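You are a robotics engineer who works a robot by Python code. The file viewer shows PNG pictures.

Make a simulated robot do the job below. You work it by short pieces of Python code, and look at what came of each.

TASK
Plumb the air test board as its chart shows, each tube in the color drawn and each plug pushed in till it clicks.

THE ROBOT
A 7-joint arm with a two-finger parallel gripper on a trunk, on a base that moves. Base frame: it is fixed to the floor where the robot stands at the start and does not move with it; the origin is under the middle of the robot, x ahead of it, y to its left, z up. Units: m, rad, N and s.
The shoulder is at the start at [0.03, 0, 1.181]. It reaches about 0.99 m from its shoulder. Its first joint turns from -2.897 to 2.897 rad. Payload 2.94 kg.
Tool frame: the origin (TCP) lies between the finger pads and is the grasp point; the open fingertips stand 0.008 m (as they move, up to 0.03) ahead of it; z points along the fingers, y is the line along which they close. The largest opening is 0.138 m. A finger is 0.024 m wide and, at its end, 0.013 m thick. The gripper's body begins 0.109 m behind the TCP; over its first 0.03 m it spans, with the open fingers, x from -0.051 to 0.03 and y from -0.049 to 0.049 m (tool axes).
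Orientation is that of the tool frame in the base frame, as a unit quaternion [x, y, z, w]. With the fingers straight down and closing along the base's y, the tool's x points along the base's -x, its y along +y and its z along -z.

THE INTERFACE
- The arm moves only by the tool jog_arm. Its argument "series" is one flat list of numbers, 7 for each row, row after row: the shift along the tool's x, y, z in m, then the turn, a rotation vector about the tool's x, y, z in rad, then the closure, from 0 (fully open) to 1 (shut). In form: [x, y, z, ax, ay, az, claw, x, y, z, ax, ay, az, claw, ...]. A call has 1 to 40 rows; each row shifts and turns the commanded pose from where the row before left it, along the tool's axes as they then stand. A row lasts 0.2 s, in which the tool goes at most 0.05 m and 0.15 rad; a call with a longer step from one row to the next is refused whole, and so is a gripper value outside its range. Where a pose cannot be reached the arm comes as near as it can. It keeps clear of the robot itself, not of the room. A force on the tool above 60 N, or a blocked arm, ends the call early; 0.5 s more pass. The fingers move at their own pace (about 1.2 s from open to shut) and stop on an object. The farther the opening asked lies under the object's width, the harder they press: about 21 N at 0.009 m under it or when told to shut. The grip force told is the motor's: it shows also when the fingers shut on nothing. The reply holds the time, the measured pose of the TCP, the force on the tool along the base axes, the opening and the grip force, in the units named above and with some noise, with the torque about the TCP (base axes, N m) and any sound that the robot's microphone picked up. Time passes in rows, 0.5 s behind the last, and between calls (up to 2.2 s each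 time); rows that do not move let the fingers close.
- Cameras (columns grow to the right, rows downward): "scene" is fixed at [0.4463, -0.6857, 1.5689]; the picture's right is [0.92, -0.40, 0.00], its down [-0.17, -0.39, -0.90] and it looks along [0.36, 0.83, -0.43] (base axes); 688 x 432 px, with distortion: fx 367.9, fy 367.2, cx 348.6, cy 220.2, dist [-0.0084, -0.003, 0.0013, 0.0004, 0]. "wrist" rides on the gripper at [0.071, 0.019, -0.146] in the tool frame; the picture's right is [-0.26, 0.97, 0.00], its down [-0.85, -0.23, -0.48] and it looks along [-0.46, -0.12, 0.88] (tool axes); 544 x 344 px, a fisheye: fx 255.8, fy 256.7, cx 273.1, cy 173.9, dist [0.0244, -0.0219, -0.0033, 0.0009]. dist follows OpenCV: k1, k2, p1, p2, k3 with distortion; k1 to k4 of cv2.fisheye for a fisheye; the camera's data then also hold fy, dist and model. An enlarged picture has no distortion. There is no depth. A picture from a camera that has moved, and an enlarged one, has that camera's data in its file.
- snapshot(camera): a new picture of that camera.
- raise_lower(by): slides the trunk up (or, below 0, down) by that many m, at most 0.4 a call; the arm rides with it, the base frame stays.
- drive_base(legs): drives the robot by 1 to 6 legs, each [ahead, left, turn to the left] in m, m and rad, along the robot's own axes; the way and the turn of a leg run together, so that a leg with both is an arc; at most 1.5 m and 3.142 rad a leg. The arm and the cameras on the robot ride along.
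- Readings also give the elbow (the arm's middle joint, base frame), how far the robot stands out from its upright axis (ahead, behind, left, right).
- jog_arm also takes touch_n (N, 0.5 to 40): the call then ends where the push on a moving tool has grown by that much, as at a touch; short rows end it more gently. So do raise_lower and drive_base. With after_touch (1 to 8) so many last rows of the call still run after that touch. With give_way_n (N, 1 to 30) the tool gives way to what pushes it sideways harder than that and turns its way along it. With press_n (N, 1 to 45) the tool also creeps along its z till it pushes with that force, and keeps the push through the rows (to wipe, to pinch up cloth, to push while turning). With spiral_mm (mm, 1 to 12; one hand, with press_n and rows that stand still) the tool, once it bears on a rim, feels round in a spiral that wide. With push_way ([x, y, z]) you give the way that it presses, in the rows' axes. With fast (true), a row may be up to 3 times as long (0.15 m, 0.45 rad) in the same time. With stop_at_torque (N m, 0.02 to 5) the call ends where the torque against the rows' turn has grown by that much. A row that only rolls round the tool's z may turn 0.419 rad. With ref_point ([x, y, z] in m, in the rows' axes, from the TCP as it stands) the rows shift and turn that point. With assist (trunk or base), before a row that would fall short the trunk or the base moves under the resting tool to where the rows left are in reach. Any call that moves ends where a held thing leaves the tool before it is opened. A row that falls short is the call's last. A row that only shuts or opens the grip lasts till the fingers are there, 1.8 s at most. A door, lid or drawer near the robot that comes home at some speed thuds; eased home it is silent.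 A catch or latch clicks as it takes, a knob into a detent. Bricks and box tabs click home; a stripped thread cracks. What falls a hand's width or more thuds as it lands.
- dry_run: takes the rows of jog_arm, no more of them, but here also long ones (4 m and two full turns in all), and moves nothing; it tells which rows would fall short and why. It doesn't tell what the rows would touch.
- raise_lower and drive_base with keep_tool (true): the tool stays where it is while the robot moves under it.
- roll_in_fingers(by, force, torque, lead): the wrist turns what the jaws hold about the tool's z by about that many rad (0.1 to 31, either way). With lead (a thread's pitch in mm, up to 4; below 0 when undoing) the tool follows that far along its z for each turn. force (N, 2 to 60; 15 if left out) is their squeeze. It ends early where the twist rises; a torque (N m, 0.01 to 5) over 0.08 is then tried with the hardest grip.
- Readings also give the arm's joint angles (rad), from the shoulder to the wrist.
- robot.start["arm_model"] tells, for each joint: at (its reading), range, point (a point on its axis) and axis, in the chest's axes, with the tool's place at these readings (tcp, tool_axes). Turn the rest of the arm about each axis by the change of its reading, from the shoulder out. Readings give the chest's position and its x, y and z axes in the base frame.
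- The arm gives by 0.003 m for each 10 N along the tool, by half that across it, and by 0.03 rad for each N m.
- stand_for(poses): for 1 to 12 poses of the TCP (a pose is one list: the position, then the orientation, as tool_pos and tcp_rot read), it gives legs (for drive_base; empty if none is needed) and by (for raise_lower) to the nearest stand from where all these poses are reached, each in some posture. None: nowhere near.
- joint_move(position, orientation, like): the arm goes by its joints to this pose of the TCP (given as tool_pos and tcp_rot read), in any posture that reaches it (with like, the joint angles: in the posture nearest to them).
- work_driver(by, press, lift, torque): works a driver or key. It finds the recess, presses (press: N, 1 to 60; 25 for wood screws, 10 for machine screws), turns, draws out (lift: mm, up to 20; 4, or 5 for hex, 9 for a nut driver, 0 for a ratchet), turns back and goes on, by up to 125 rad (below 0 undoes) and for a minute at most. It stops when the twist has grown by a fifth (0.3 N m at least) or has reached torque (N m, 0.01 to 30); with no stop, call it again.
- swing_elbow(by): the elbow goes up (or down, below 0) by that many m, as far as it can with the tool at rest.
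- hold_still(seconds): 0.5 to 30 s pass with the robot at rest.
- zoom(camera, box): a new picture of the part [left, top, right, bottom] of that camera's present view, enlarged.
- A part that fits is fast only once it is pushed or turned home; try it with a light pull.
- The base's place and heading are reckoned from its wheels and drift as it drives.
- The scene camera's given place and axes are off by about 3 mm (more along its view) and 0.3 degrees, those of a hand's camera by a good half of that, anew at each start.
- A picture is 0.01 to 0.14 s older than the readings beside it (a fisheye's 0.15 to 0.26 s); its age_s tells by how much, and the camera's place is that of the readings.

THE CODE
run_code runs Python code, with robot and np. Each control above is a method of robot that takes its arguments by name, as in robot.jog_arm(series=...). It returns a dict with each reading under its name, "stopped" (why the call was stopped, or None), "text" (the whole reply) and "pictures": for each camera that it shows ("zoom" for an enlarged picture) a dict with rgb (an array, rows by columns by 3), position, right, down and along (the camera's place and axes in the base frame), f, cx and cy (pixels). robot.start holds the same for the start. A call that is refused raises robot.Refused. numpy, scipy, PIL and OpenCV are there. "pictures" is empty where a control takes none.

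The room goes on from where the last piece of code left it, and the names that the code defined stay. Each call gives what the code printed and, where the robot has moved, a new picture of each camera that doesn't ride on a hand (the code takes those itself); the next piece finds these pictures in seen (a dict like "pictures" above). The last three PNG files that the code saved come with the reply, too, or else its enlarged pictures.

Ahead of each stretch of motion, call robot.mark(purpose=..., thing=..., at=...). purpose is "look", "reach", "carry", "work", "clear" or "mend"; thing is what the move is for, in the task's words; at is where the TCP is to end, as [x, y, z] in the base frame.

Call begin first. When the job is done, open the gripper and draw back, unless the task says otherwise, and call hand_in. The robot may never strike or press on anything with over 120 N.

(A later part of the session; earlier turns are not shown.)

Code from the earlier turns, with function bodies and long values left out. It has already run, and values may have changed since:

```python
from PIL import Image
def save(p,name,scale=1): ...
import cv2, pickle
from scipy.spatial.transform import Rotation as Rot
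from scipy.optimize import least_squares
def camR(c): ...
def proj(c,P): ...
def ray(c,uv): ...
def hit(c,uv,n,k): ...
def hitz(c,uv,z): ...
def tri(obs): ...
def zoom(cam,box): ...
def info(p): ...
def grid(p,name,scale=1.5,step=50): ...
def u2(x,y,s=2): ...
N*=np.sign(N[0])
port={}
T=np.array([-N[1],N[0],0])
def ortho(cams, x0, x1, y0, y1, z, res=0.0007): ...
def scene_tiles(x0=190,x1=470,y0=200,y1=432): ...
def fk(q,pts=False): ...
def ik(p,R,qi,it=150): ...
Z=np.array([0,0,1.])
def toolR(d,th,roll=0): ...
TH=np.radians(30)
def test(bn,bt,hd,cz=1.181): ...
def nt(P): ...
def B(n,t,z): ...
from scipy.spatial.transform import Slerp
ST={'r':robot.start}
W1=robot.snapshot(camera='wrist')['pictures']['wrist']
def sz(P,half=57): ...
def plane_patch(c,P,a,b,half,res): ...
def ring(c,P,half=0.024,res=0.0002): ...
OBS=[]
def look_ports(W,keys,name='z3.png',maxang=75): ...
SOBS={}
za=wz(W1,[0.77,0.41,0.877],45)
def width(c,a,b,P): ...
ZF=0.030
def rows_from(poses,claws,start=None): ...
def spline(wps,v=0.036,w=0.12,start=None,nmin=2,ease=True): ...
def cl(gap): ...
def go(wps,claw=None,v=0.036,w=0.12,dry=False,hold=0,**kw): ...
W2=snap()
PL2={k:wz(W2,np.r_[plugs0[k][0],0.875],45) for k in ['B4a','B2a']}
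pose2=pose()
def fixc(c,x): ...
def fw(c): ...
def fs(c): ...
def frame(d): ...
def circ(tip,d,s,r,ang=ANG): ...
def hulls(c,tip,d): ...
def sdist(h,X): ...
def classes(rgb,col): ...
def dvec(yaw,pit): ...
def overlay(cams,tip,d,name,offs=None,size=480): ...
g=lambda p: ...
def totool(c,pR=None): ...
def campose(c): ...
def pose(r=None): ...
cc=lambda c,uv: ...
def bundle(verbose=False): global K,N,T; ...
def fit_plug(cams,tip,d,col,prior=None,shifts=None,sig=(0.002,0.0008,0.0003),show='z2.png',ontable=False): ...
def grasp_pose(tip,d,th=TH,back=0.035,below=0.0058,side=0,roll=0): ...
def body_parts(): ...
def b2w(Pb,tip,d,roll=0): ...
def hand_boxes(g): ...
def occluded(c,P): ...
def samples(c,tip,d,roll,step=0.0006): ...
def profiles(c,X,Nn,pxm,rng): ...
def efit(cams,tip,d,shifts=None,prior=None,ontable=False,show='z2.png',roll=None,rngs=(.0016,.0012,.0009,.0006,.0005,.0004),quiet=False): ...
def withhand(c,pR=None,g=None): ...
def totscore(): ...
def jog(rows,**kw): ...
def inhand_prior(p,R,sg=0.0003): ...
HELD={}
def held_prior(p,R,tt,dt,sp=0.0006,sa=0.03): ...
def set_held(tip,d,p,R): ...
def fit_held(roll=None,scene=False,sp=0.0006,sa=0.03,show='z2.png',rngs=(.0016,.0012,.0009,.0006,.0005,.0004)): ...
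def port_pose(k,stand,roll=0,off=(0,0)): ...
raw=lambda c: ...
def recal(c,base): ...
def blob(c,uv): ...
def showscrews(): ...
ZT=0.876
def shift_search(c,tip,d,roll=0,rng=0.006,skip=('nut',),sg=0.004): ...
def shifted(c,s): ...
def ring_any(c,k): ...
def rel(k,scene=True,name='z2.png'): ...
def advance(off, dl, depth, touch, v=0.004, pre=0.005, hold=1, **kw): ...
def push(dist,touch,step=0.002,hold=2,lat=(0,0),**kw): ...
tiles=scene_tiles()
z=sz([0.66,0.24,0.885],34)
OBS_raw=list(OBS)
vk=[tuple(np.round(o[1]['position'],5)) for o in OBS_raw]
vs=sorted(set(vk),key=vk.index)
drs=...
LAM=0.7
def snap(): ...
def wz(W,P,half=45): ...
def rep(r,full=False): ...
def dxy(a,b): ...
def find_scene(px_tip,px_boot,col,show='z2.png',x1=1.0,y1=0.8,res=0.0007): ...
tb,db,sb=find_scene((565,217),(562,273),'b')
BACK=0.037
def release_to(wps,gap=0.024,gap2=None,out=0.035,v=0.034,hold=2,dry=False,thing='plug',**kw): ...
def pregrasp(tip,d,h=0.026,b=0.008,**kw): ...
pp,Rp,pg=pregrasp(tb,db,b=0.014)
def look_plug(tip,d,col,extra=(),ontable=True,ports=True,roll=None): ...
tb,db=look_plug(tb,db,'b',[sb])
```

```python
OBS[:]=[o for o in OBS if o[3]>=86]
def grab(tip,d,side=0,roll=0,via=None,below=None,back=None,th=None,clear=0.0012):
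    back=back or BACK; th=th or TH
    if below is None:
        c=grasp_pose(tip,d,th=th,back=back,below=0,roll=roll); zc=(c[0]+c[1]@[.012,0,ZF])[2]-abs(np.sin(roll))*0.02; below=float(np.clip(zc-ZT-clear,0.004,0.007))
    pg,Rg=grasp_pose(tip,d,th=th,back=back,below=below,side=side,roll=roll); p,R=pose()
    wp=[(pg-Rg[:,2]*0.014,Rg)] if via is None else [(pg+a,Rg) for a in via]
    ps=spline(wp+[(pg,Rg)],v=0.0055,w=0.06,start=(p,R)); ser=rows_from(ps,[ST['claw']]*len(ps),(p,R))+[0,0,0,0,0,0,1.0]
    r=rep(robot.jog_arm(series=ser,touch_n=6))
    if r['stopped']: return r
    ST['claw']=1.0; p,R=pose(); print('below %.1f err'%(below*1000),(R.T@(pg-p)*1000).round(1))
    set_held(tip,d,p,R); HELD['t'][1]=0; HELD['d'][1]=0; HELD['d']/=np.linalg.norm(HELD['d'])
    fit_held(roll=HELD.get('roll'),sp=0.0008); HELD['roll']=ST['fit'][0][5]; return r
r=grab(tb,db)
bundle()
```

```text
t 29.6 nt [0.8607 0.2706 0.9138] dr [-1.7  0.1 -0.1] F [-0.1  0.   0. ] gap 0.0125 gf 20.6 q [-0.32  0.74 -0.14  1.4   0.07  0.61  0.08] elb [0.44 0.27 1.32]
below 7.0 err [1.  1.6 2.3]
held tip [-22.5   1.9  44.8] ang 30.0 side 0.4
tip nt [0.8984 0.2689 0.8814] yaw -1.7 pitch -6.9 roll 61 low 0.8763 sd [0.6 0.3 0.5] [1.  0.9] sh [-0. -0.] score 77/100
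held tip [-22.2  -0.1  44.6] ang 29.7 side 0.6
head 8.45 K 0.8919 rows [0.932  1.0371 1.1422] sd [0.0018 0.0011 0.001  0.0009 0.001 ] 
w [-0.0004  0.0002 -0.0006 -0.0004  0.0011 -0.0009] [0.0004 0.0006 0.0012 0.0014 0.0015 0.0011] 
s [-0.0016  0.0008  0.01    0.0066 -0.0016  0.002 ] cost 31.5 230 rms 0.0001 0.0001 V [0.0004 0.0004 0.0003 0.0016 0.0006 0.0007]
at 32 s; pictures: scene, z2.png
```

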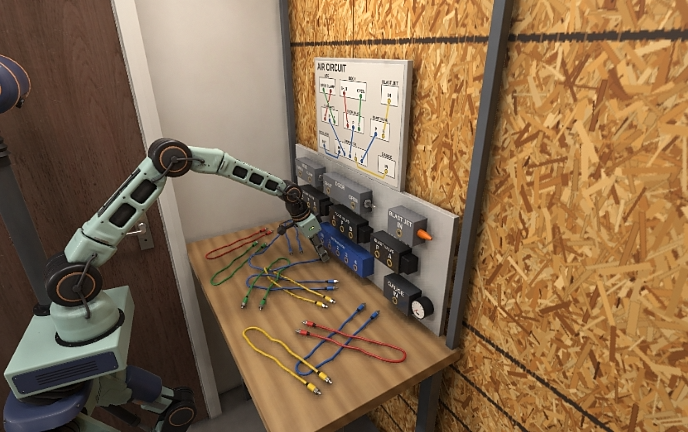

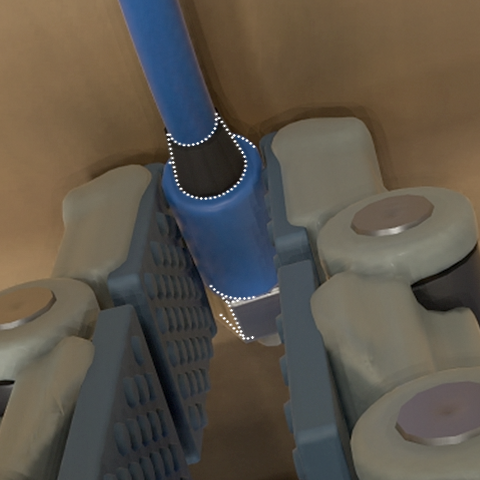

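```python
def ring_fix(c,k,r0=None,half=0.018,res=0.0001):
    # partial ring: fit outer edge with radius prior
    o=ring(c,port[k]); 
    if o is None: return None
    im,s=plane_patch(c,o['P'],-T,-Z,half,res); f=im.astype(float)+1; R_,G_,B_=f[...,0],f[...,1],f[...,2]
    g=cv2.GaussianBlur(np.clip(((R_-B_)/R_-0.25)/0.3,0,1)*np.clip((R_-45)/30,0,1),(0,0),1.5).astype(np.float32); n=len(s); ce=(n-1)/2; PO=[];PI=[]
    for a in np.linspace(0,2*np.pi,120,endpoint=False):
        rs=np.arange(0.0055,0.0125,res/3)/res; x=ce+rs*np.cos(a); y=ce+rs*np.sin(a)
        v=cv2.remap(g,x[None].astype(np.float32),y[None].astype(np.float32),cv2.INTER_LINEAR)[0]; j0=np.argmin(abs(rs*res-0.0088))
        if v[j0]<.6 or v[0]>.3 or v[-1]>.3: continue
        jo=j0+np.argmax(v[j0:]<.5); ji=j0-np.argmax(v[j0::-1]<.5); PO.append((x[jo],y[jo])); PI.append((x[ji],y[ji]))
    if len(PO)<20: return o
    M=(np.array(PO)+np.array(PI))/2; r0=r0 or RMID
    sol=least_squares(lambda p:np.r_[(np.hypot(M[:,0]-p[0],M[:,1]-p[1])-p[2])/1.5/np.sqrt(len(M)/10),(p[2]-r0/res)/0.7],[ce,ce,r0/res],loss='soft_l1').x
    Q=o['P']-T*(sol[0]-ce)*res-Z*(sol[1]-ce)*res; cv2.circle(im,(int(sol[0]*16),int(sol[1]*16)),int(sol[2]*16),(255,0,255),1,cv2.LINE_AA,4); cv2.circle(im,(int(sol[0]*16),int(sol[1]*16)),int(.0035/res*16),(255,0,255),1,cv2.LINE_AA,4)
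    return dict(P=Q,r=sol[2]*res,n=len(M),uv=proj(c,Q)[0],im=im)
RMID=0.00875
def rel(k,scene=True,name='z2.png'):
    p,R=pose(); tip=p+R@HELD['t']; d=R@HELD['d']
    w=withhand(fw(wz(ST['W'],(tip-d*.03)*.6+port[k]*.4,45)),(p,R)); cs=[w]; sh=[.00005]
    if scene:
        s=withhand(fs(sz(tip,45)),(p,R)); s0,q=shift_search(s,tip,d); s2=shifted(s,s0); print('scene lock',s0.round(1),round(q,2))
        if q>0.45: cs.append(s2); sh.append(.003)
        else: scene=False
    tip,d=efit(cs,tip,d,roll=HELD.get('roll'),prior=held_prior(p,R,HELD['t'],HELD['d'],0.0008,0.04),shifts=sh,show=name,rngs=(.0014,.001,.0008,.0006,.0005,.0004)); x,D,e=ST['fit']; HELD['roll']=x[5]; set_held(tip,d,p,R)
    ow=ring_fix(w,k); out={'m':nt(tip-port[k])}; print('map: tip-port',(out['m']*1000).round(1))
    if ow is not None:
        out['w']=nt(tip-ow['P']); print('wrist: tip-port',(out['w']*1000).round(1),'ring r %.5f n %d'%(ow['r'],ow['n']))
        if scene:
            uvs=proj(s2,tip)[0]+x[8:10]*D[1][5]; Pt,e1=tri([(w,proj(w,tip)[0]),(s,uvs)]); c0,uv0=SOBS[k]; Pp,e2=tri([(w,ow['uv']),(fs(c0),uv0)])
            out['s']=nt(Pt-Pp); print('two views: tip-port',(out['s']*1000).round(1),e1,e2,'tip moved',(nt(Pt-tip)*1000).round(1),'port moved',(nt(Pp-port[k])*1000).round(1))
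        Image.fromarray(ow['im']).save('z3.png')
    out['d']=nt(d); save(ST['W'],'z1.png',2); return out
def carry(k,via,stand=0.016,roll=0,v=0.028,lead=0.018,thing='plug',dry=False,**kw):
    # via: list of (tip position, fraction of the turn)
    p,R=pose(); pi_,Ri=port_pose(k,stand,roll); sl=Slerp([0,1],Rot.from_matrix([R,Ri])); wp=[]
    for a,f in via: Rm=sl(f).as_matrix(); wp.append((a-Rm@HELD['t'],Rm))
    wp+=[(pi_-N*lead,Ri),(pi_,Ri)]; ps=spline(wp,v=v,start=(p,R)); ps+=[ps[-1]]*2; ser=rows_from(ps,[1.0]*len(ps),(p,R)); dr=robot.dry_run(series=ser)['text']
    if dry or 'every row is in reach' not in dr: print(len(ps),dr); return
    robot.mark(purpose='carry',thing=thing,at=[float(a) for a in pi_]); return rep(robot.jog_arm(series=ser,**kw))
def tipnow(): p,R=pose(); return p+R@HELD['t']
t_=tipnow()
carry('MI',[(t_-N*0.024+Z*0.012+T*0.004,0.2)],v=0.02,thing='blue tube plug to DISTRIBUTOR IN')
o=rel('MI')
```

```text
t 35.7 nt [0.8328 0.3229 0.9581] dr [-0.9 -0.6 -1.4] F [ 0.6 -0.1 -0.4] gap 0.0125 gf 21.1 q [-0.46  0.58 -0.18  1.6   0.02  0.46  0.18] elb [0.39 0.29 1.37]
scene lock [-4.7 -5.5] 0.88
tip nt [0.874  0.3221 0.9306] yaw -0.5 pitch -0.2 roll 58 low 0.9244 sd [0.6 0.2 0.5] [0.6 0.5] sh [-0.   0.  -0.5  0.2] score 142/203
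held tip [-22.2  -0.7  44.3] ang 29.7 side -0.1
map: tip-port [-17.9   0.4  -1.4]
wrist: tip-port [-17.9   1.4   0. ] ring r 0.00888 n 56
two views: tip-port [-20.3   1.7   1.7] [0.0006, 0.0006] [0.0006, 0.0006] tip moved [-3.   0.5  2.8] port moved [-0.6 -0.7 -0.3]
at 38 s; pictures: scene, z2.png, z3.png, z1.png
```

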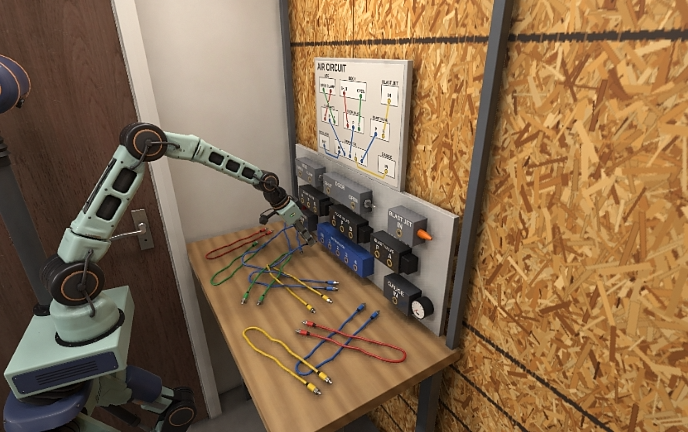

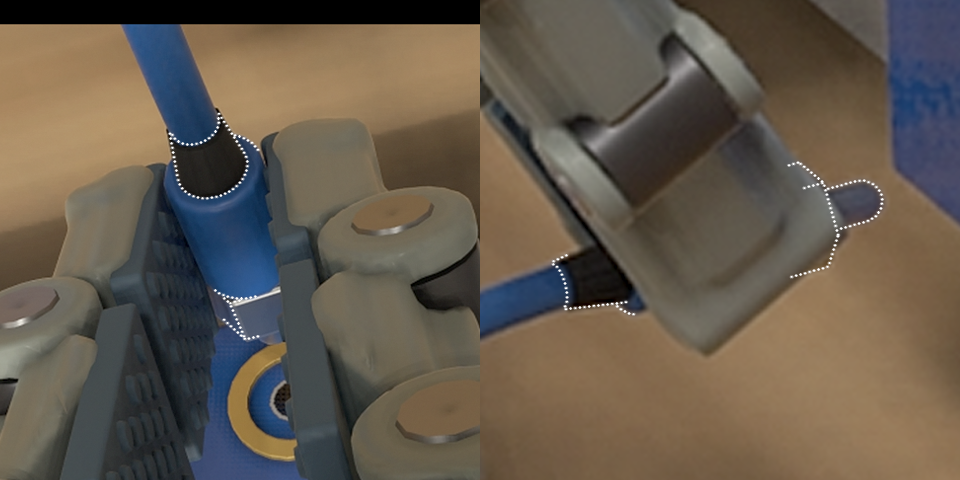

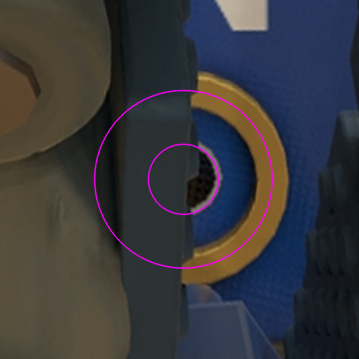

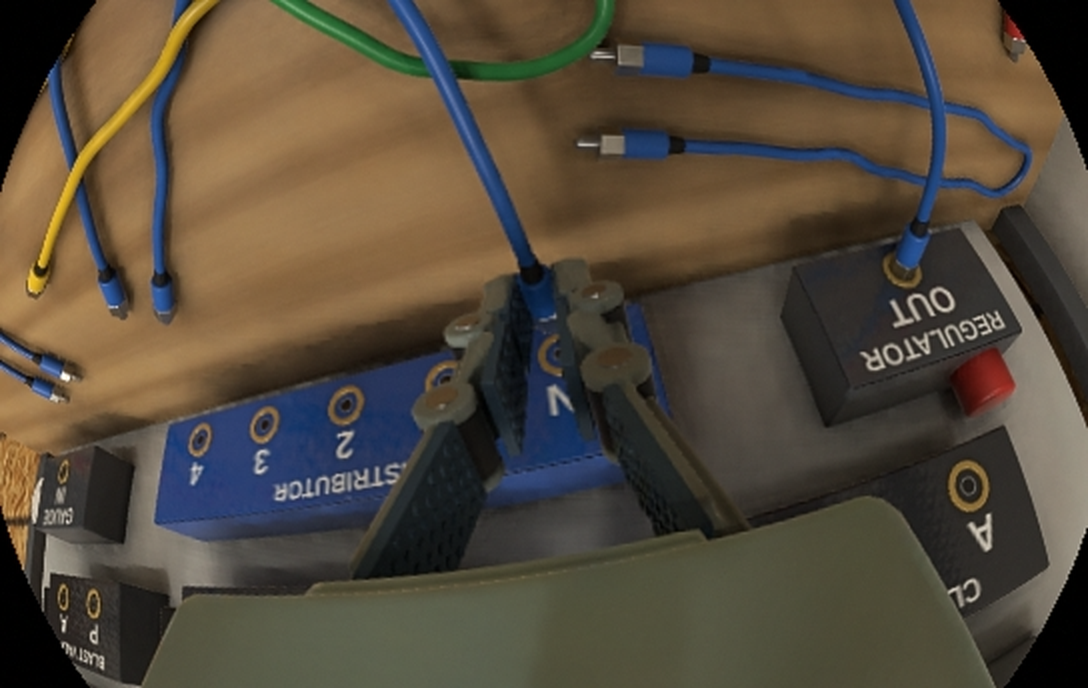

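```python
def Fn(r): return nt(np.array(r.get('mean force',r['ft_force'])))
def depth(): return nt(tipnow()-ST['P0'])
DONE={}
def home(k,over=0.007):
    dp=depth()[0]; f=Fn(ST['r']); r=push(0.0103-dp+over+f[0]/2000,28,step=0.003,lat=(0,-0.0008))
    if 'snap' not in r['text'] and 'click' not in r['text']: print('NO SNAP'); return False
    f=Fn(r); r=push((f[0]-4.5)/2050,None,step=0.005) if False else pull(f); f=Fn(r)
    DONE[k]=(float(depth()[0]),float(f[0])); print('done',k,DONE[k]); return True
def pull(f,target=4.5):
    p,R=pose(); dist=(f[0]-target)/2050; s=R.T@(N*dist)/2
    r=jog([[*s,0,0,0,1.0]]*2+[[0,0,0,0,0,0,1.0]]*2); print('tip-port',(depth()*1000).round(1)); return r
def insert(k,off,dl,thing):
    robot.mark(purpose='work',thing=thing,at=[float(a) for a in port_pose(k,-0.0103)[0]])
    r=advance(off,dl,0.0065,5,hold=0)
    if depth()[0]<0.0025: print('NOT IN'); ok=False
    else: ok=home(k)
    save(wz(ST['W'],port[k]-N*0.015,45),'z1.png',1.2); return ok
insert('MI',(-0.0203,0.0017,0.0016),o['d'],'blue tube plug into DISTRIBUTOR IN')
tiles=scene_tiles(); ortho([fs(t) for t in tiles],0.35,1.0,-0.3,0.8,0.883).save('z2.png')
```

```text
t 42.5 nt [0.857  0.3214 0.9568] dr [-2.5 -0.7 -1.3] F [ 1.  -0.1 -0.6] gap 0.0125 gf 21.1 q [-0.44  0.64 -0.17  1.5   0.03  0.49  0.15] elb [0.41 0.29 1.35]
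   > stopped in row 9: the force on the tool changed by as much as was asked; the commanded pose now lies on the ro
tip-port [4.  0.5 0.5] moment [-0.0326 -0.0154  0.01  ]
t 46.3 nt [0.8647 0.3215 0.9572] dr [ 1.2 -0.2 -0.8] F [-13.8   0.6   3.7] gap 0.0125 gf 20.8 q [-0.42  0.66 -0.16  1.45  0.03  0.53  0.14] elb [0.42 0.29 1.34]
   > heard: snap
tip-port [11.5  0.6  0.4] moment [0.0081 0.1909 0.    ]
t 47.2 nt [0.8645 0.3214 0.957 ] dr [ 0.7 -0.2 -1.6] F [3.5 1.5 0.3] gap 0.0125 gf 20.8 q [-0.43  0.65 -0.16  1.48  0.03  0.5   0.14] elb [0.42 0.29 1.35]
tip-port [11.7  0.6  0.8]
done MI (0.011655182294512097, 3.505605971873051)
at 47 s; pictures: scene, z1.png, z2.png
```

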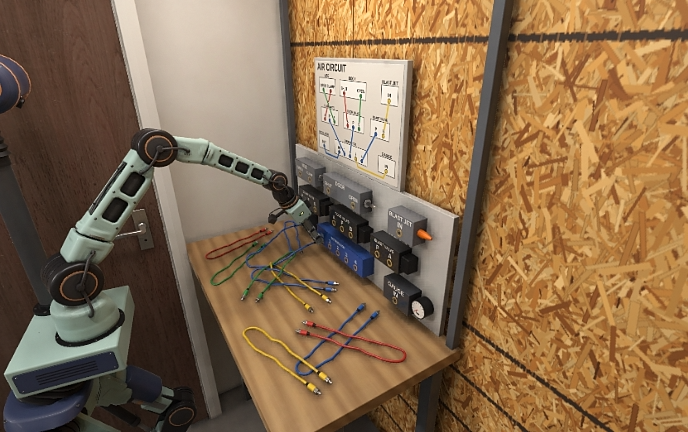

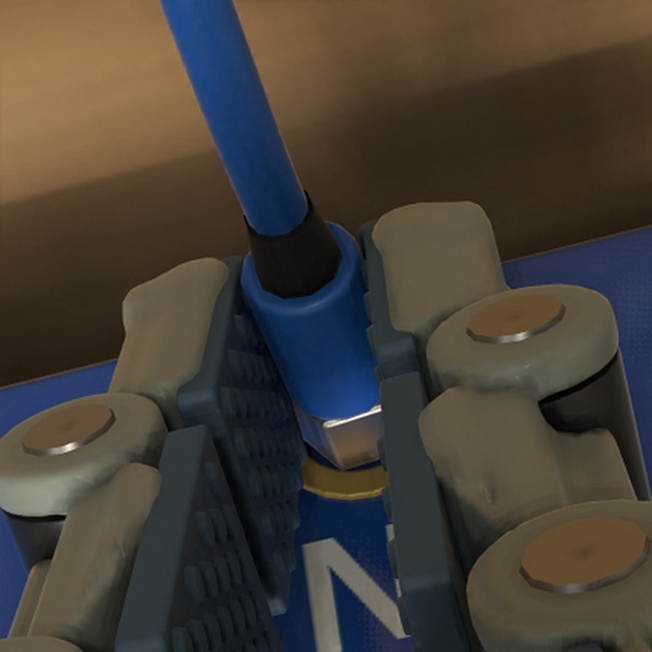

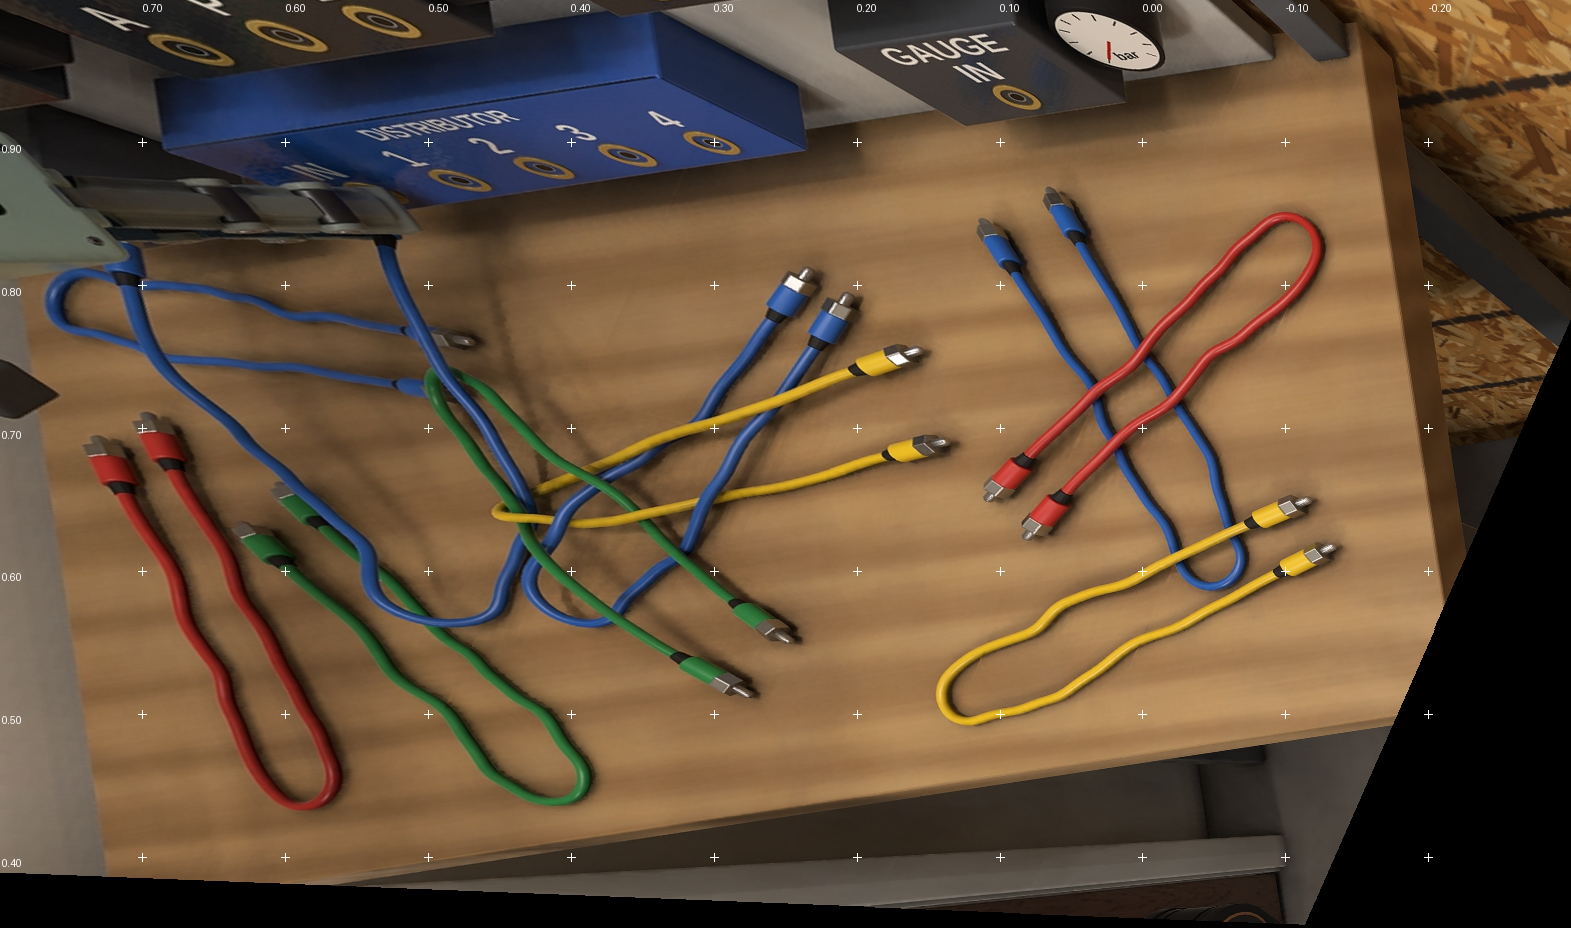

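```python
ZT=0.878
def find_wrist(px_tip,px_boot,col,s=2,show='z2.png',z=None,ontable=True):
    W=ST['W']; c=fw(W); z=z or ZT+0.0065; a,b=hitz(c,u2(*px_tip,s),z),hitz(c,u2(*px_boot,s),z); d=(a-b)/np.linalg.norm(a-b); tip=b+d*0.046
    w=withhand(fw(wz(W,tip-d*.025,45))); tip,d=fit_plug([w],tip,d,col,ontable=ontable,shifts=[.0001],prior=lambda t,d:np.array([(d[2]+0.03)/0.08]),show=None)
    tip,d=efit([w],tip,d,ontable=ontable,shifts=[.0001],prior=lambda t,d:np.array([(d[2]+0.03)/0.08]),show=show); return tip,d,w
pose(); save(ST['W'],'z1.png',2)
```

```text
at 47 s; pictures: z1.png
```

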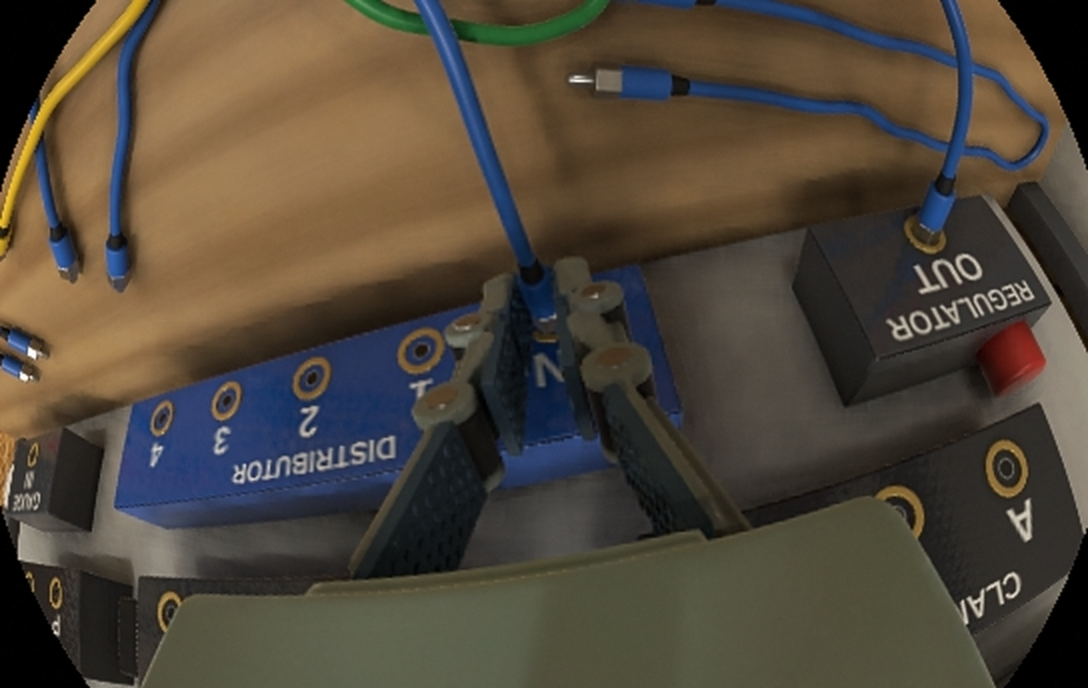

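```python
t4a,d4a,w4a=find_wrist((568,79),(690,87),'b',show='z1.png')
print('free depth'); efit([w4a],t4a,d4a,shifts=[.0001],show=None)
c2=fw(dict(PL2['B4a'],position=PL2['B4a']['position']+0.7*drs[1])); c1=fw(dict(za,position=za['position']+0.7*drs[0]))
cs=[w4a,c2,c1]; t_,d_=fit_plug(cs,t4a,d4a,'b',shifts=[.0005,.001,.001],show=None)
t4b,d4b=fit_plug([c2,c1],t4a-N*0.04+T*0.008,d4a,'b',shifts=[.001,.001],ontable=True,show='z2.png')
```

```text
tip [0.7596 0.4656 0.8869] nt [0.8197 0.349  0.8869] yaw(board) -109.9 pitch 3.6 low 0.8779 sd [0.5 0.5 0.8] [1.8 2.8] ex [-0.   -0.   -0.24] cost 2
tip nt [0.8206 0.3494 0.8854] yaw -108.8 pitch 1.7 roll 29 low 0.8780 sd [0.4 0.2 0.6] [0.4 0.8] sh [0. 0.] score 244/301
free depth
tip nt [0.8202 0.3493 0.8861] yaw -109.0 pitch 2.1 roll 29 low 0.8784 sd [0.6 0.4 1.1] [0.5 0.9] sh [0. 0.] score 242/301
tip [0.7592 0.4664 0.8874] nt [0.8195 0.3498 0.8874] yaw(board) -111.1 pitch 6.1 low 0.8767 sd [0.9 0.8 1.2] [1.1 1.7] ex [-0.19  0.21 -0.24  0.12 -0.1  -0.2   0.41 -1.13 -0.13] cost 5
tip [0.721  0.4721 0.8876] nt [0.7826 0.3611 0.8876] yaw(board) -109.8 pitch 4.7 low 0.8778 sd [0.9 1.  0.7] [1.4 2.3] ex [-0.16  0.52 -0.24 -0.13 -0.92 -0.22] cost 4
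at 47 s; pictures: z1.png, z2.png
```

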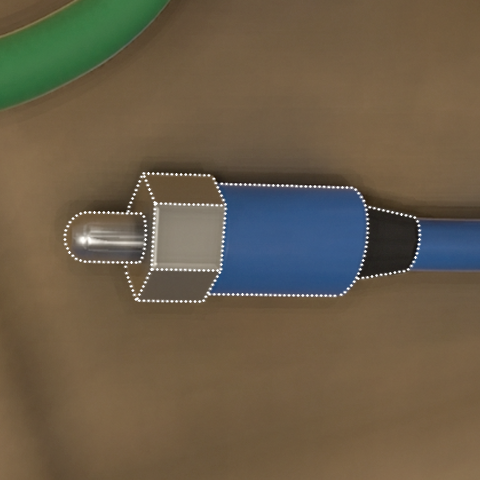

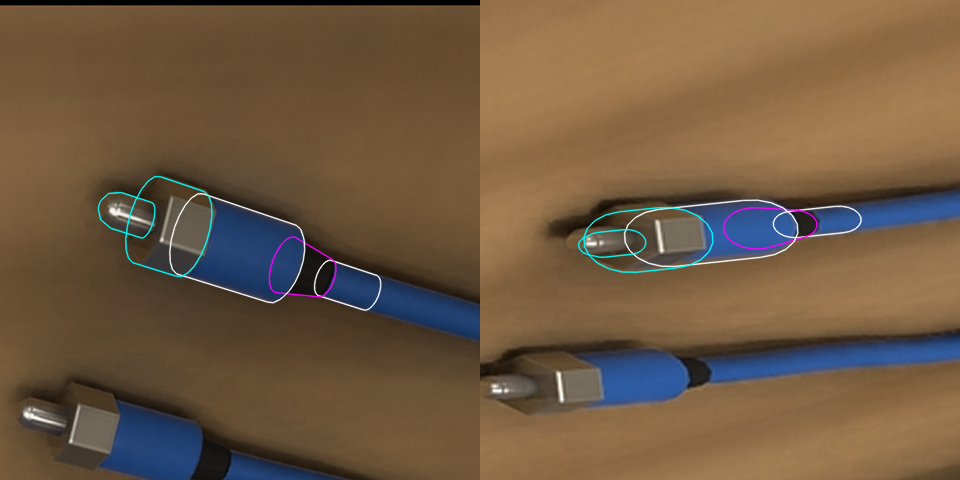

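```python
def turned(tip,d,dyaw,s=0.030):
    d2=Rot.from_rotvec(Z*np.radians(dyaw)).apply(d); return tip-d*s+d2*s,d2
def bdir(yaw,pit=0): return B(*dvec(np.radians(yaw),np.radians(pit)))
d4b=bdir(-109,2); t4b=B(0.7826,0.361,0.8855)
th=np.radians(25); tv,dv=turned(t4b,d4b,17)
pp,Rp,pg=pregrasp(tv,dv,th=th,b=0.011)
def arrive(pp,Rp,L=0.03): return [(pp-Rp[:,2]*L,Rp),(pp,Rp)]
release_to(arrive(pp,Rp)+[(pg,Rp)],gap2=0.030,dry=True)
robot.mark(purpose='reach',thing='left blue tube plug',at=list(pg))
release_to(arrive(pp,Rp),gap2=0.030)
t4b,d4b=look_plug(t4b,d4b,'b')
save(sz(pose()[0]+Z*0.1,75),'z3.png',2)
```

```text
21 every row is in reach
t 52.2 nt [0.7911 0.4109 0.9356] dr [ 1.2 -2.4 -0.5] F [ 0.4 -0.2 -0.4] gap 0.0297 gf 0.0 q [-0.79  1.19 -0.65  0.61  0.16  1.62  1.91] elb [0.46 0.42 1.19]
tip [0.7232 0.4695 0.8844] nt [0.7843 0.3582 0.8844] yaw(board) -107.9 pitch 0.0 low 0.8779 sd [0.3 0.8 1. ] [1.3 4.6] ex [-0.  -0.  -0.3] cost 3
tip nt [0.785  0.3598 0.884 ] yaw -107.5 pitch -0.7 roll 25 low 0.8779 sd [0.1 0.7 0.6] [0.3 0.7] sh [-0. -0.] score 199/237
at 52 s; pictures: scene, z1.png, z2.png, z3.png
```

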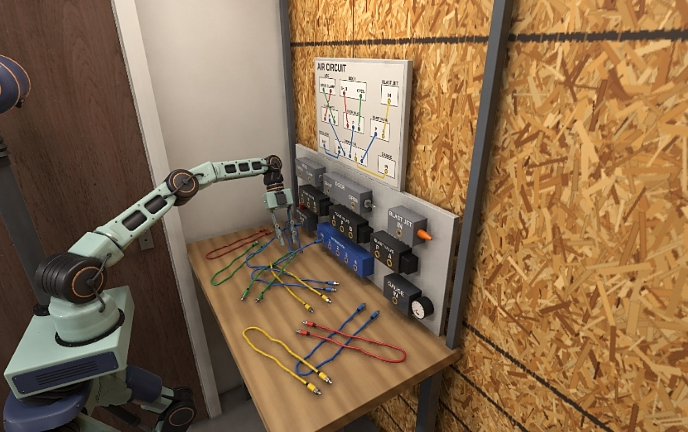

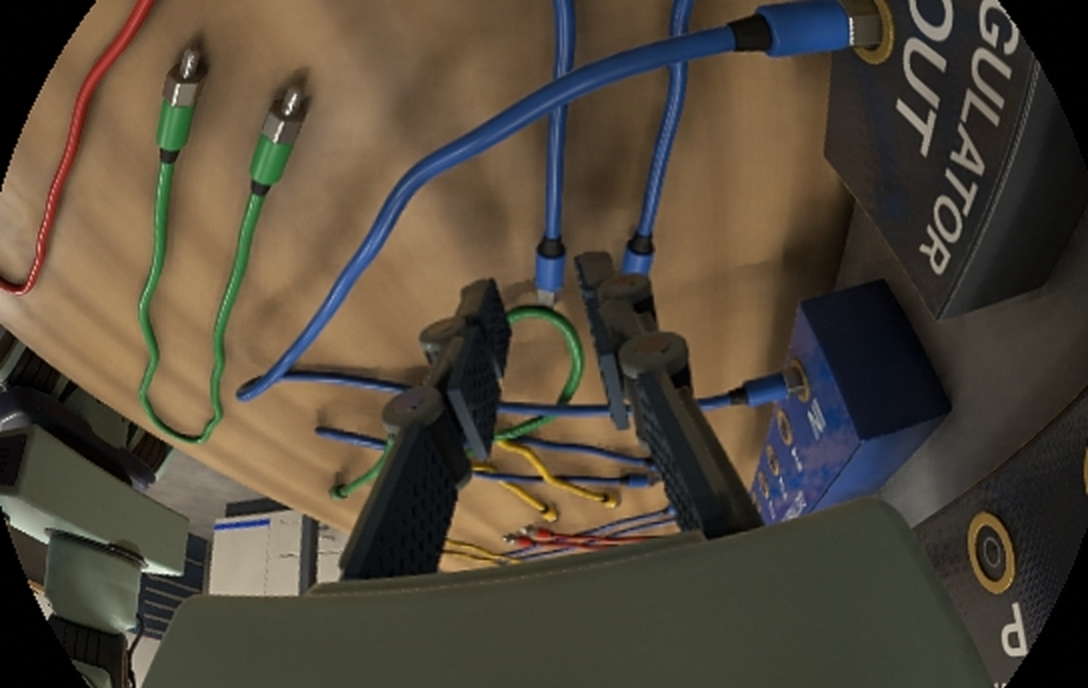

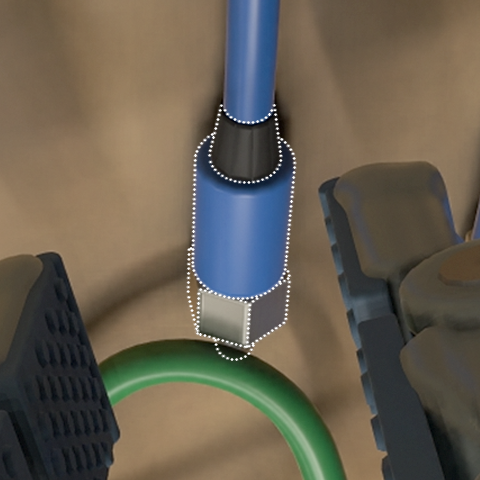

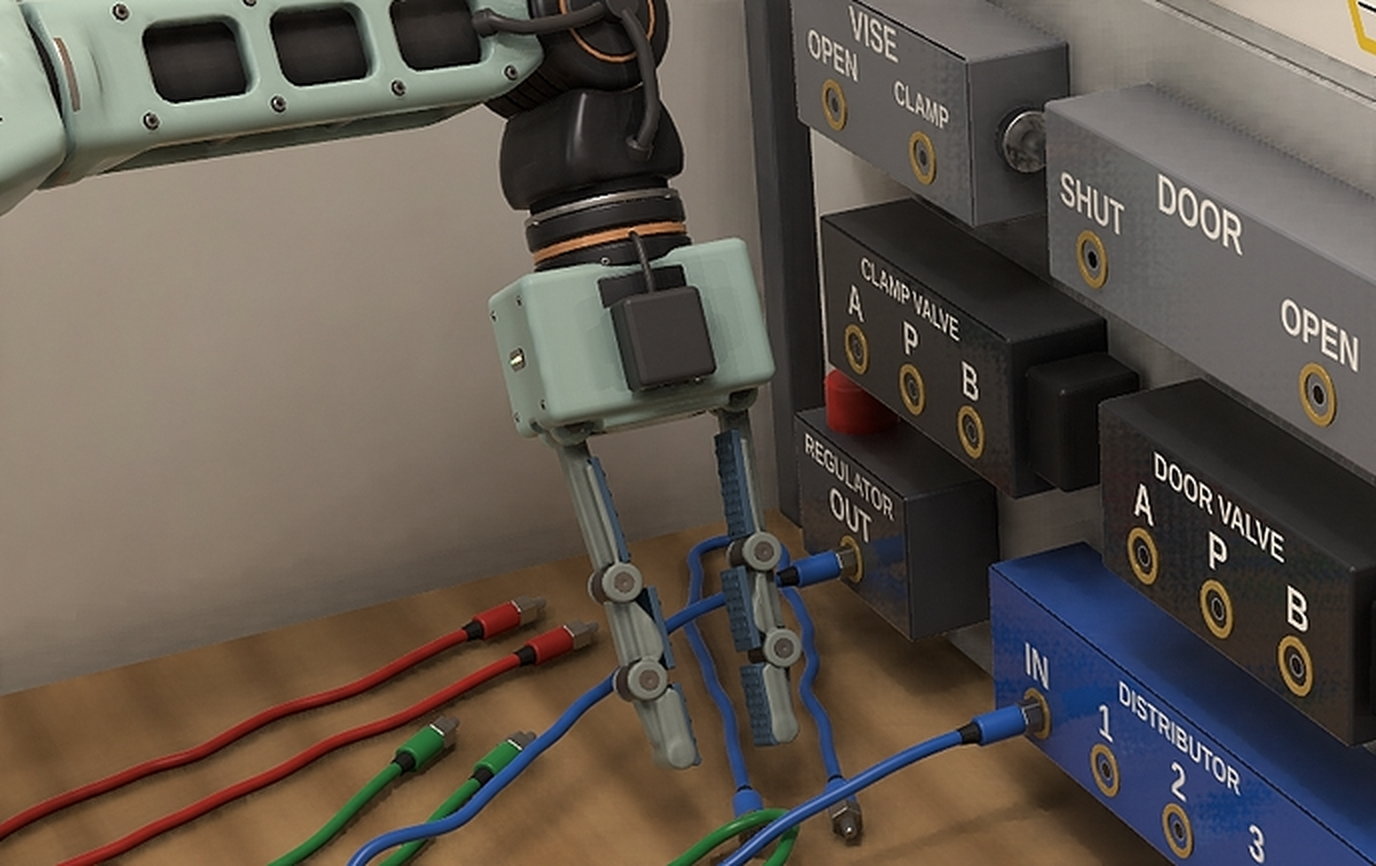

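```python
def corner(): p,R=pose(); return p+R@[.012,0,ZF]
def descend(tip,d,side=0,roll=0,via=None,back=None,th=None,below=0.007,touch=3):
    back=back or BACK; th=th or TH; pg,Rg=grasp_pose(tip,d,th=th,back=back,below=below,side=side,roll=roll); p,R=pose()
    zc=(pg+Rg@[.012,0,ZF])[2]
    if zc<ZT+0.001: pg=pg+Rg[:,2]*(zc-(ZT-0.0015))/(-Rg[2,2])*0+Z*((ZT-0.0015)-zc)
    wp=[(pg-Rg[:,2]*0.014,Rg)] if via is None else [(pg+a,Rg) for a in via]
    ps=spline(wp+[(pg,Rg)],v=0.005,w=0.06,start=(p,R)); ser=rows_from(ps,[ST['claw']]*len(ps),(p,R))
    r=rep(robot.jog_arm(series=ser,touch_n=touch)); p,R=pose(); c=corner(); print('corner z %.4f'%c[2],'err',(R.T@(pg-p)*1000).round(1)); return r,c[2]-(pg+Rg@[.012,0,ZF])[2]
def shut(tip,d,lift=0.0,sp=0.0008,sa=0.03):
    p,R=pose(); rows=[[*(R.T@Z*lift),0,0,0,ST['claw']]] if lift else []
    r=jog(rows+[[0,0,0,0,0,0,1.0]]); p,R=pose()
    set_held(tip,d,p,R); HELD['t'][1]=0; HELD['d'][1]=0; HELD['d']/=np.linalg.norm(HELD['d'])
    fit_held(roll=None,sp=sp,sa=sa,rngs=(.0025,.0016,.0012,.0009,.0006,.0005,.0004)); HELD['roll']=ST['fit'][0][5]; return r
d4b=bdir(-107.5,0.5); t4b=B(0.785,0.3598,0.8847)
tv,dv=turned(t4b,d4b,16)
r,e=descend(tv,dv,th=th)
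if e<0.004: shut(tv,dv,lift=0.0007 if r['stopped'] else 0,sp=0.0015)
```

```text
t 54.7 nt [0.7936 0.3982 0.9118] dr [ 1.9  0.1 -0.1] F [ 0.1 -0.1  0.9] gap 0.0297 gf 0.0 q [-0.8   1.17 -0.65  0.73  0.17  1.5   1.89] elb [0.46 0.42 1.2 ]
   > stopped in row 9: the force on the tool changed by as much as was asked; the commanded pose now lies on the ro
corner z 0.8796 err [0.6 0.7 3.1]
t 55.5 nt [0.7935 0.3982 0.912 ] dr [ 1.9 -0.  -0. ] F [ 0.9  0.1 -0.3] gap 0.0129 gf 20.8 q [-0.8   1.17 -0.65  0.73  0.17  1.5   1.89] elb [0.46 0.42 1.2 ]
held tip [-24.    0.9  41.8] ang 25.2 side 0.3
tip nt [0.7916 0.3586 0.8848] yaw -93.2 pitch 0.3 roll -22 low 0.8784 sd [0.3 1.  0.8] [0.9 0.9] sh [-0.  0.] score 79/97
held tip [-23.9  -0.8  41.7] ang 25.3 side -1.4
at 57 s; pictures: scene, z2.png
```

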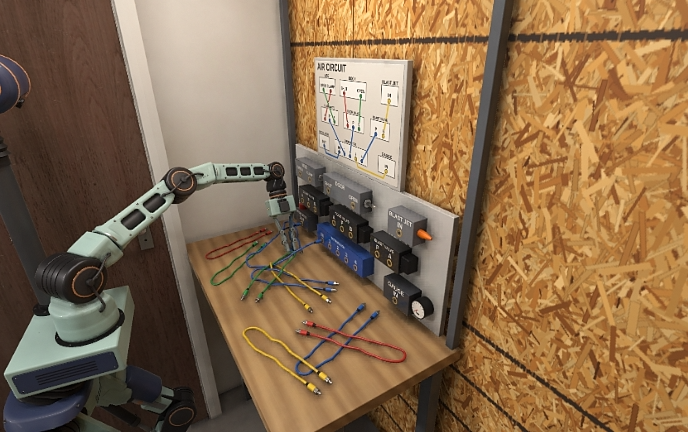

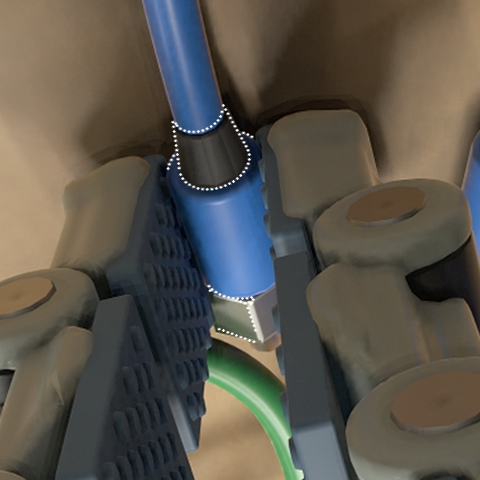

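```python
ZT=0.879
t_=tipnow()
carry('M1',[(t_+T*0.014+Z*0.022,0.03),(t_+T*0.005+Z*0.07+N*0.005,0.25),(B(0.83,0.29,0.958),0.8)],thing='blue tube plug to DISTRIBUTOR 1')
o=rel('M1')
```

```text
t 60.6 nt [0.838  0.2644 0.959 ] dr [-1.3 -0.7 -1.8] F [ 0.6  0.4 -0.4] gap 0.0129 gf 20.2 q [-0.28  0.6  -0.11  1.52  0.09  0.58 -0.03] elb [0.4  0.26 1.36]
scene lock [-0.  -0.4] 0.9
tip nt [0.8773 0.2646 0.9314] yaw -0.1 pitch -0.2 roll -21 low 0.9252 sd [0.6 0.2 0.5] [0.6 0.5] sh [-0.  -0.   0.2 -0.1] score 128/181
held tip [-23.7  -0.9  41.8] ang 25.5 side -1.6
map: tip-port [-14.6  -1.9  -0.6]
wrist: tip-port [-14.6  -1.   -0.7] ring r 0.00879 n 46
two views: tip-port [-14.   -1.   -0.8] [0.0002, 0.0002] [0.0001, 0.0001] tip moved [0.1 0.  0.2] port moved [-0.4 -0.9  0.4]
at 61 s; pictures: scene, z2.png, z3.png, z1.png
```

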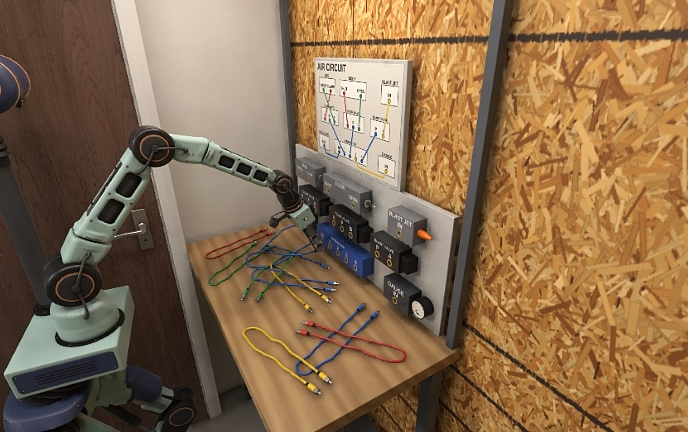

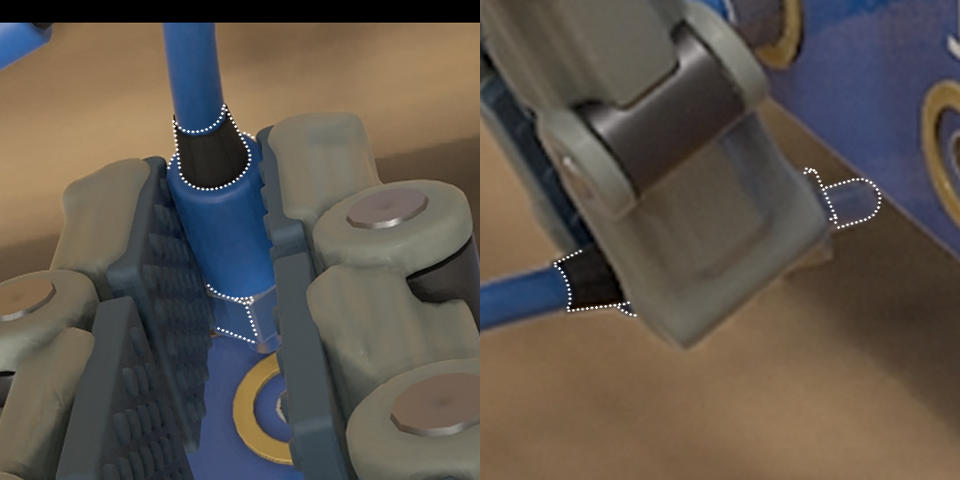

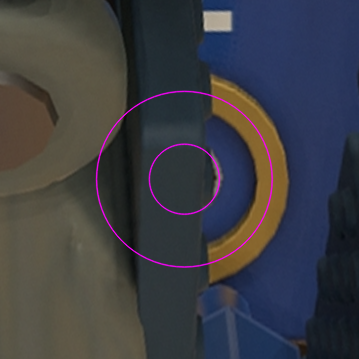

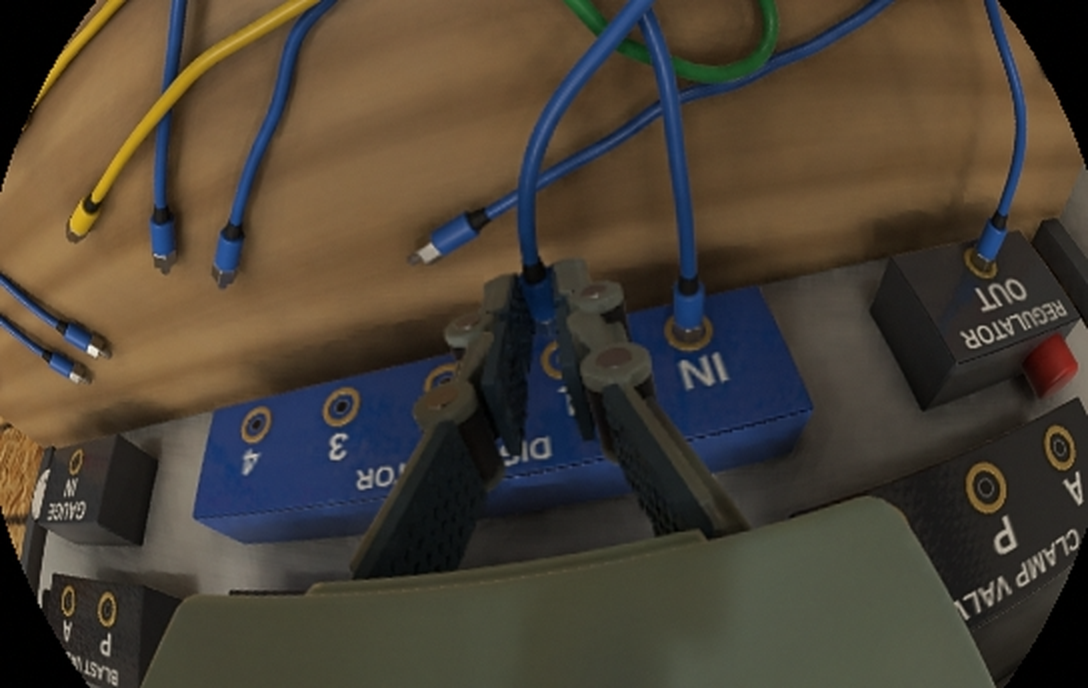

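```python
t4a,d4a,w4a=find_wrist((408,263),(490,212),'b',show='z1.png')
save(sz(B(0.76,0.35,0.9),60),'z2.png',2)
```

```text
tip [0.8182 0.329  0.8847] nt [0.8577 0.2053 0.8847] yaw(board) -68.5 pitch -3.8 low 0.8789 sd [1.3 0.6 1.3] [2.3 3.3] ex [-0.   -0.   -0.28] cost 3
tip nt [0.8573 0.205  0.8849] yaw -70.3 pitch -1.4 roll 20 low 0.8789 sd [0.6 0.2 0.7] [0.6 0.9] sh [-0. -0.] score 204/265
at 61 s; pictures: z1.png, z2.png
```

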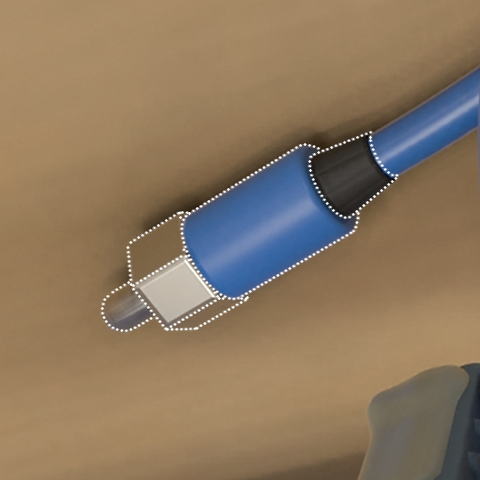

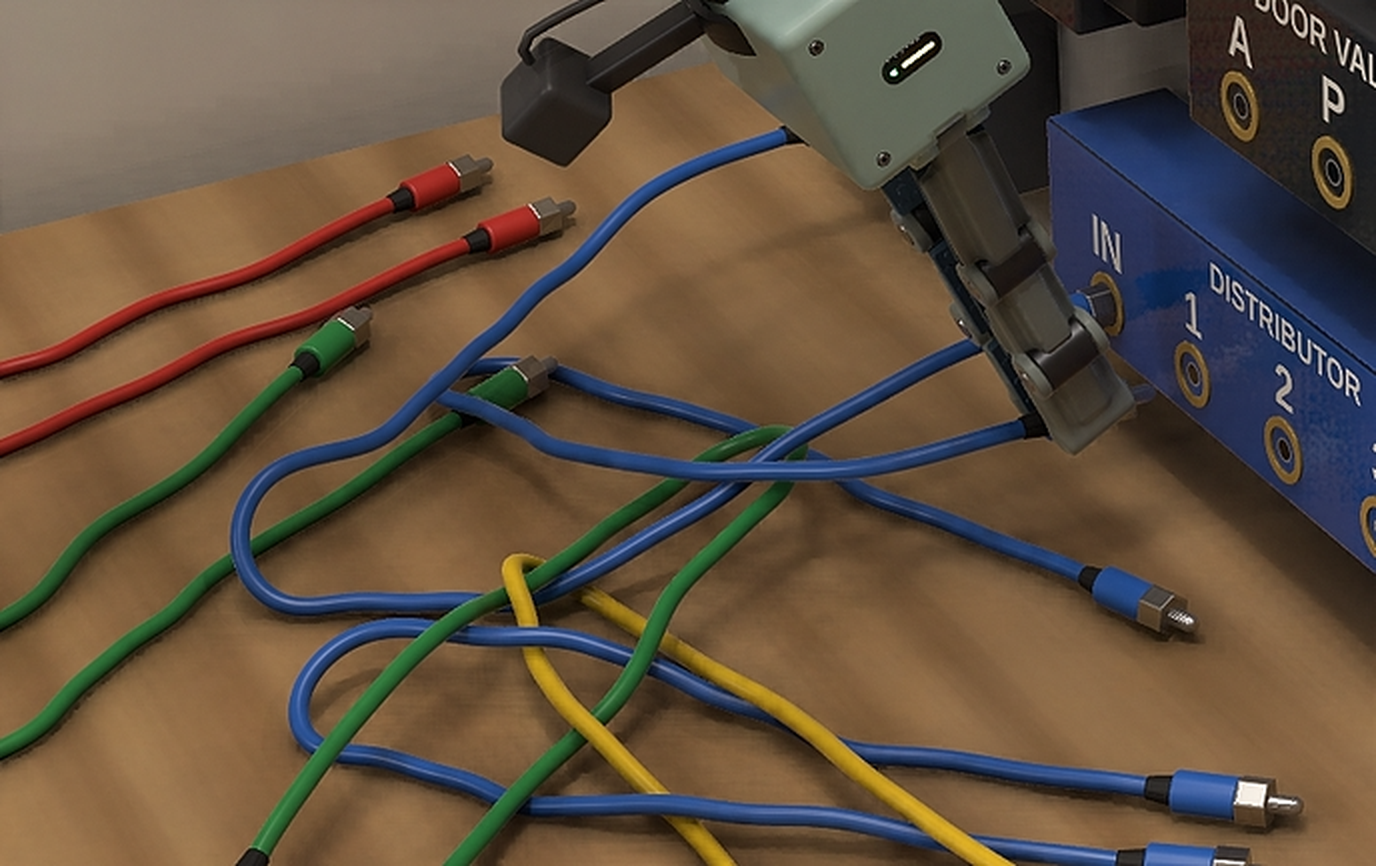

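```python
n0=len(OBS); look_ports(ST['W'],['M3','M4','CP','CA','BP'],name=None); OBS[:]=[o for o in OBS if o[3]>=86]
carry('CP',[(B(0.855,0.32,0.995),0.5)],thing='blue tube plug to CLAMP VALVE P')
o=rel('CP')
save(sz(B(0.76,0.35,0.93),70),'z3.png',2)
```

```text
M3 [0.8919 0.1556 0.9315] r 0.0106 sc 0.94 n 90
M4 [0.8919 0.1002 0.9313] r 0.0105 sc 0.93 n 90
CP [0.8919 0.4212 1.0371] r 0.0108 sc 0.98 n 90
CA [0.8919 0.4731 1.0372] r 0.0107 sc 0.96 n 90
BP [ 0.8919 -0.013   1.0366] r 0.0108 sc 0.89 n 90
t 63.2 nt [0.8363 0.4213 1.0649] dr [-0.1 -0.1  0.2] F [ 0.   0.  -0.1] gap 0.0121 gf 21.0 q [-0.58  0.59 -0.16  1.23 -0.04  0.9   0.3 ] elb [0.38 0.32 1.36]
scene lock [-1.2  1.2] 0.79
tip nt [0.8757 0.4223 1.0376] yaw 1.3 pitch 0.5 roll -25 low 1.0311 sd [0.5 0.2 0.5] [0.6 0.4] sh [-0.  -0.   0.  -0.5] score 140/188
held tip [-23.8  -0.3  41.7] ang 25.1 side -0.5
map: tip-port [-16.2   0.4   0.5]
wrist: tip-port [-16.2   1.5   0.1] ring r 0.00879 n 52
two views: tip-port [-16.5   1.5   0.3] [0.0002, 0.0002] [0.0001, 0.0001] tip moved [-0.6  0.   0.2] port moved [-0.3 -1.   0.5]
at 68 s; pictures: scene, z2.png, z1.png, z3.png
```

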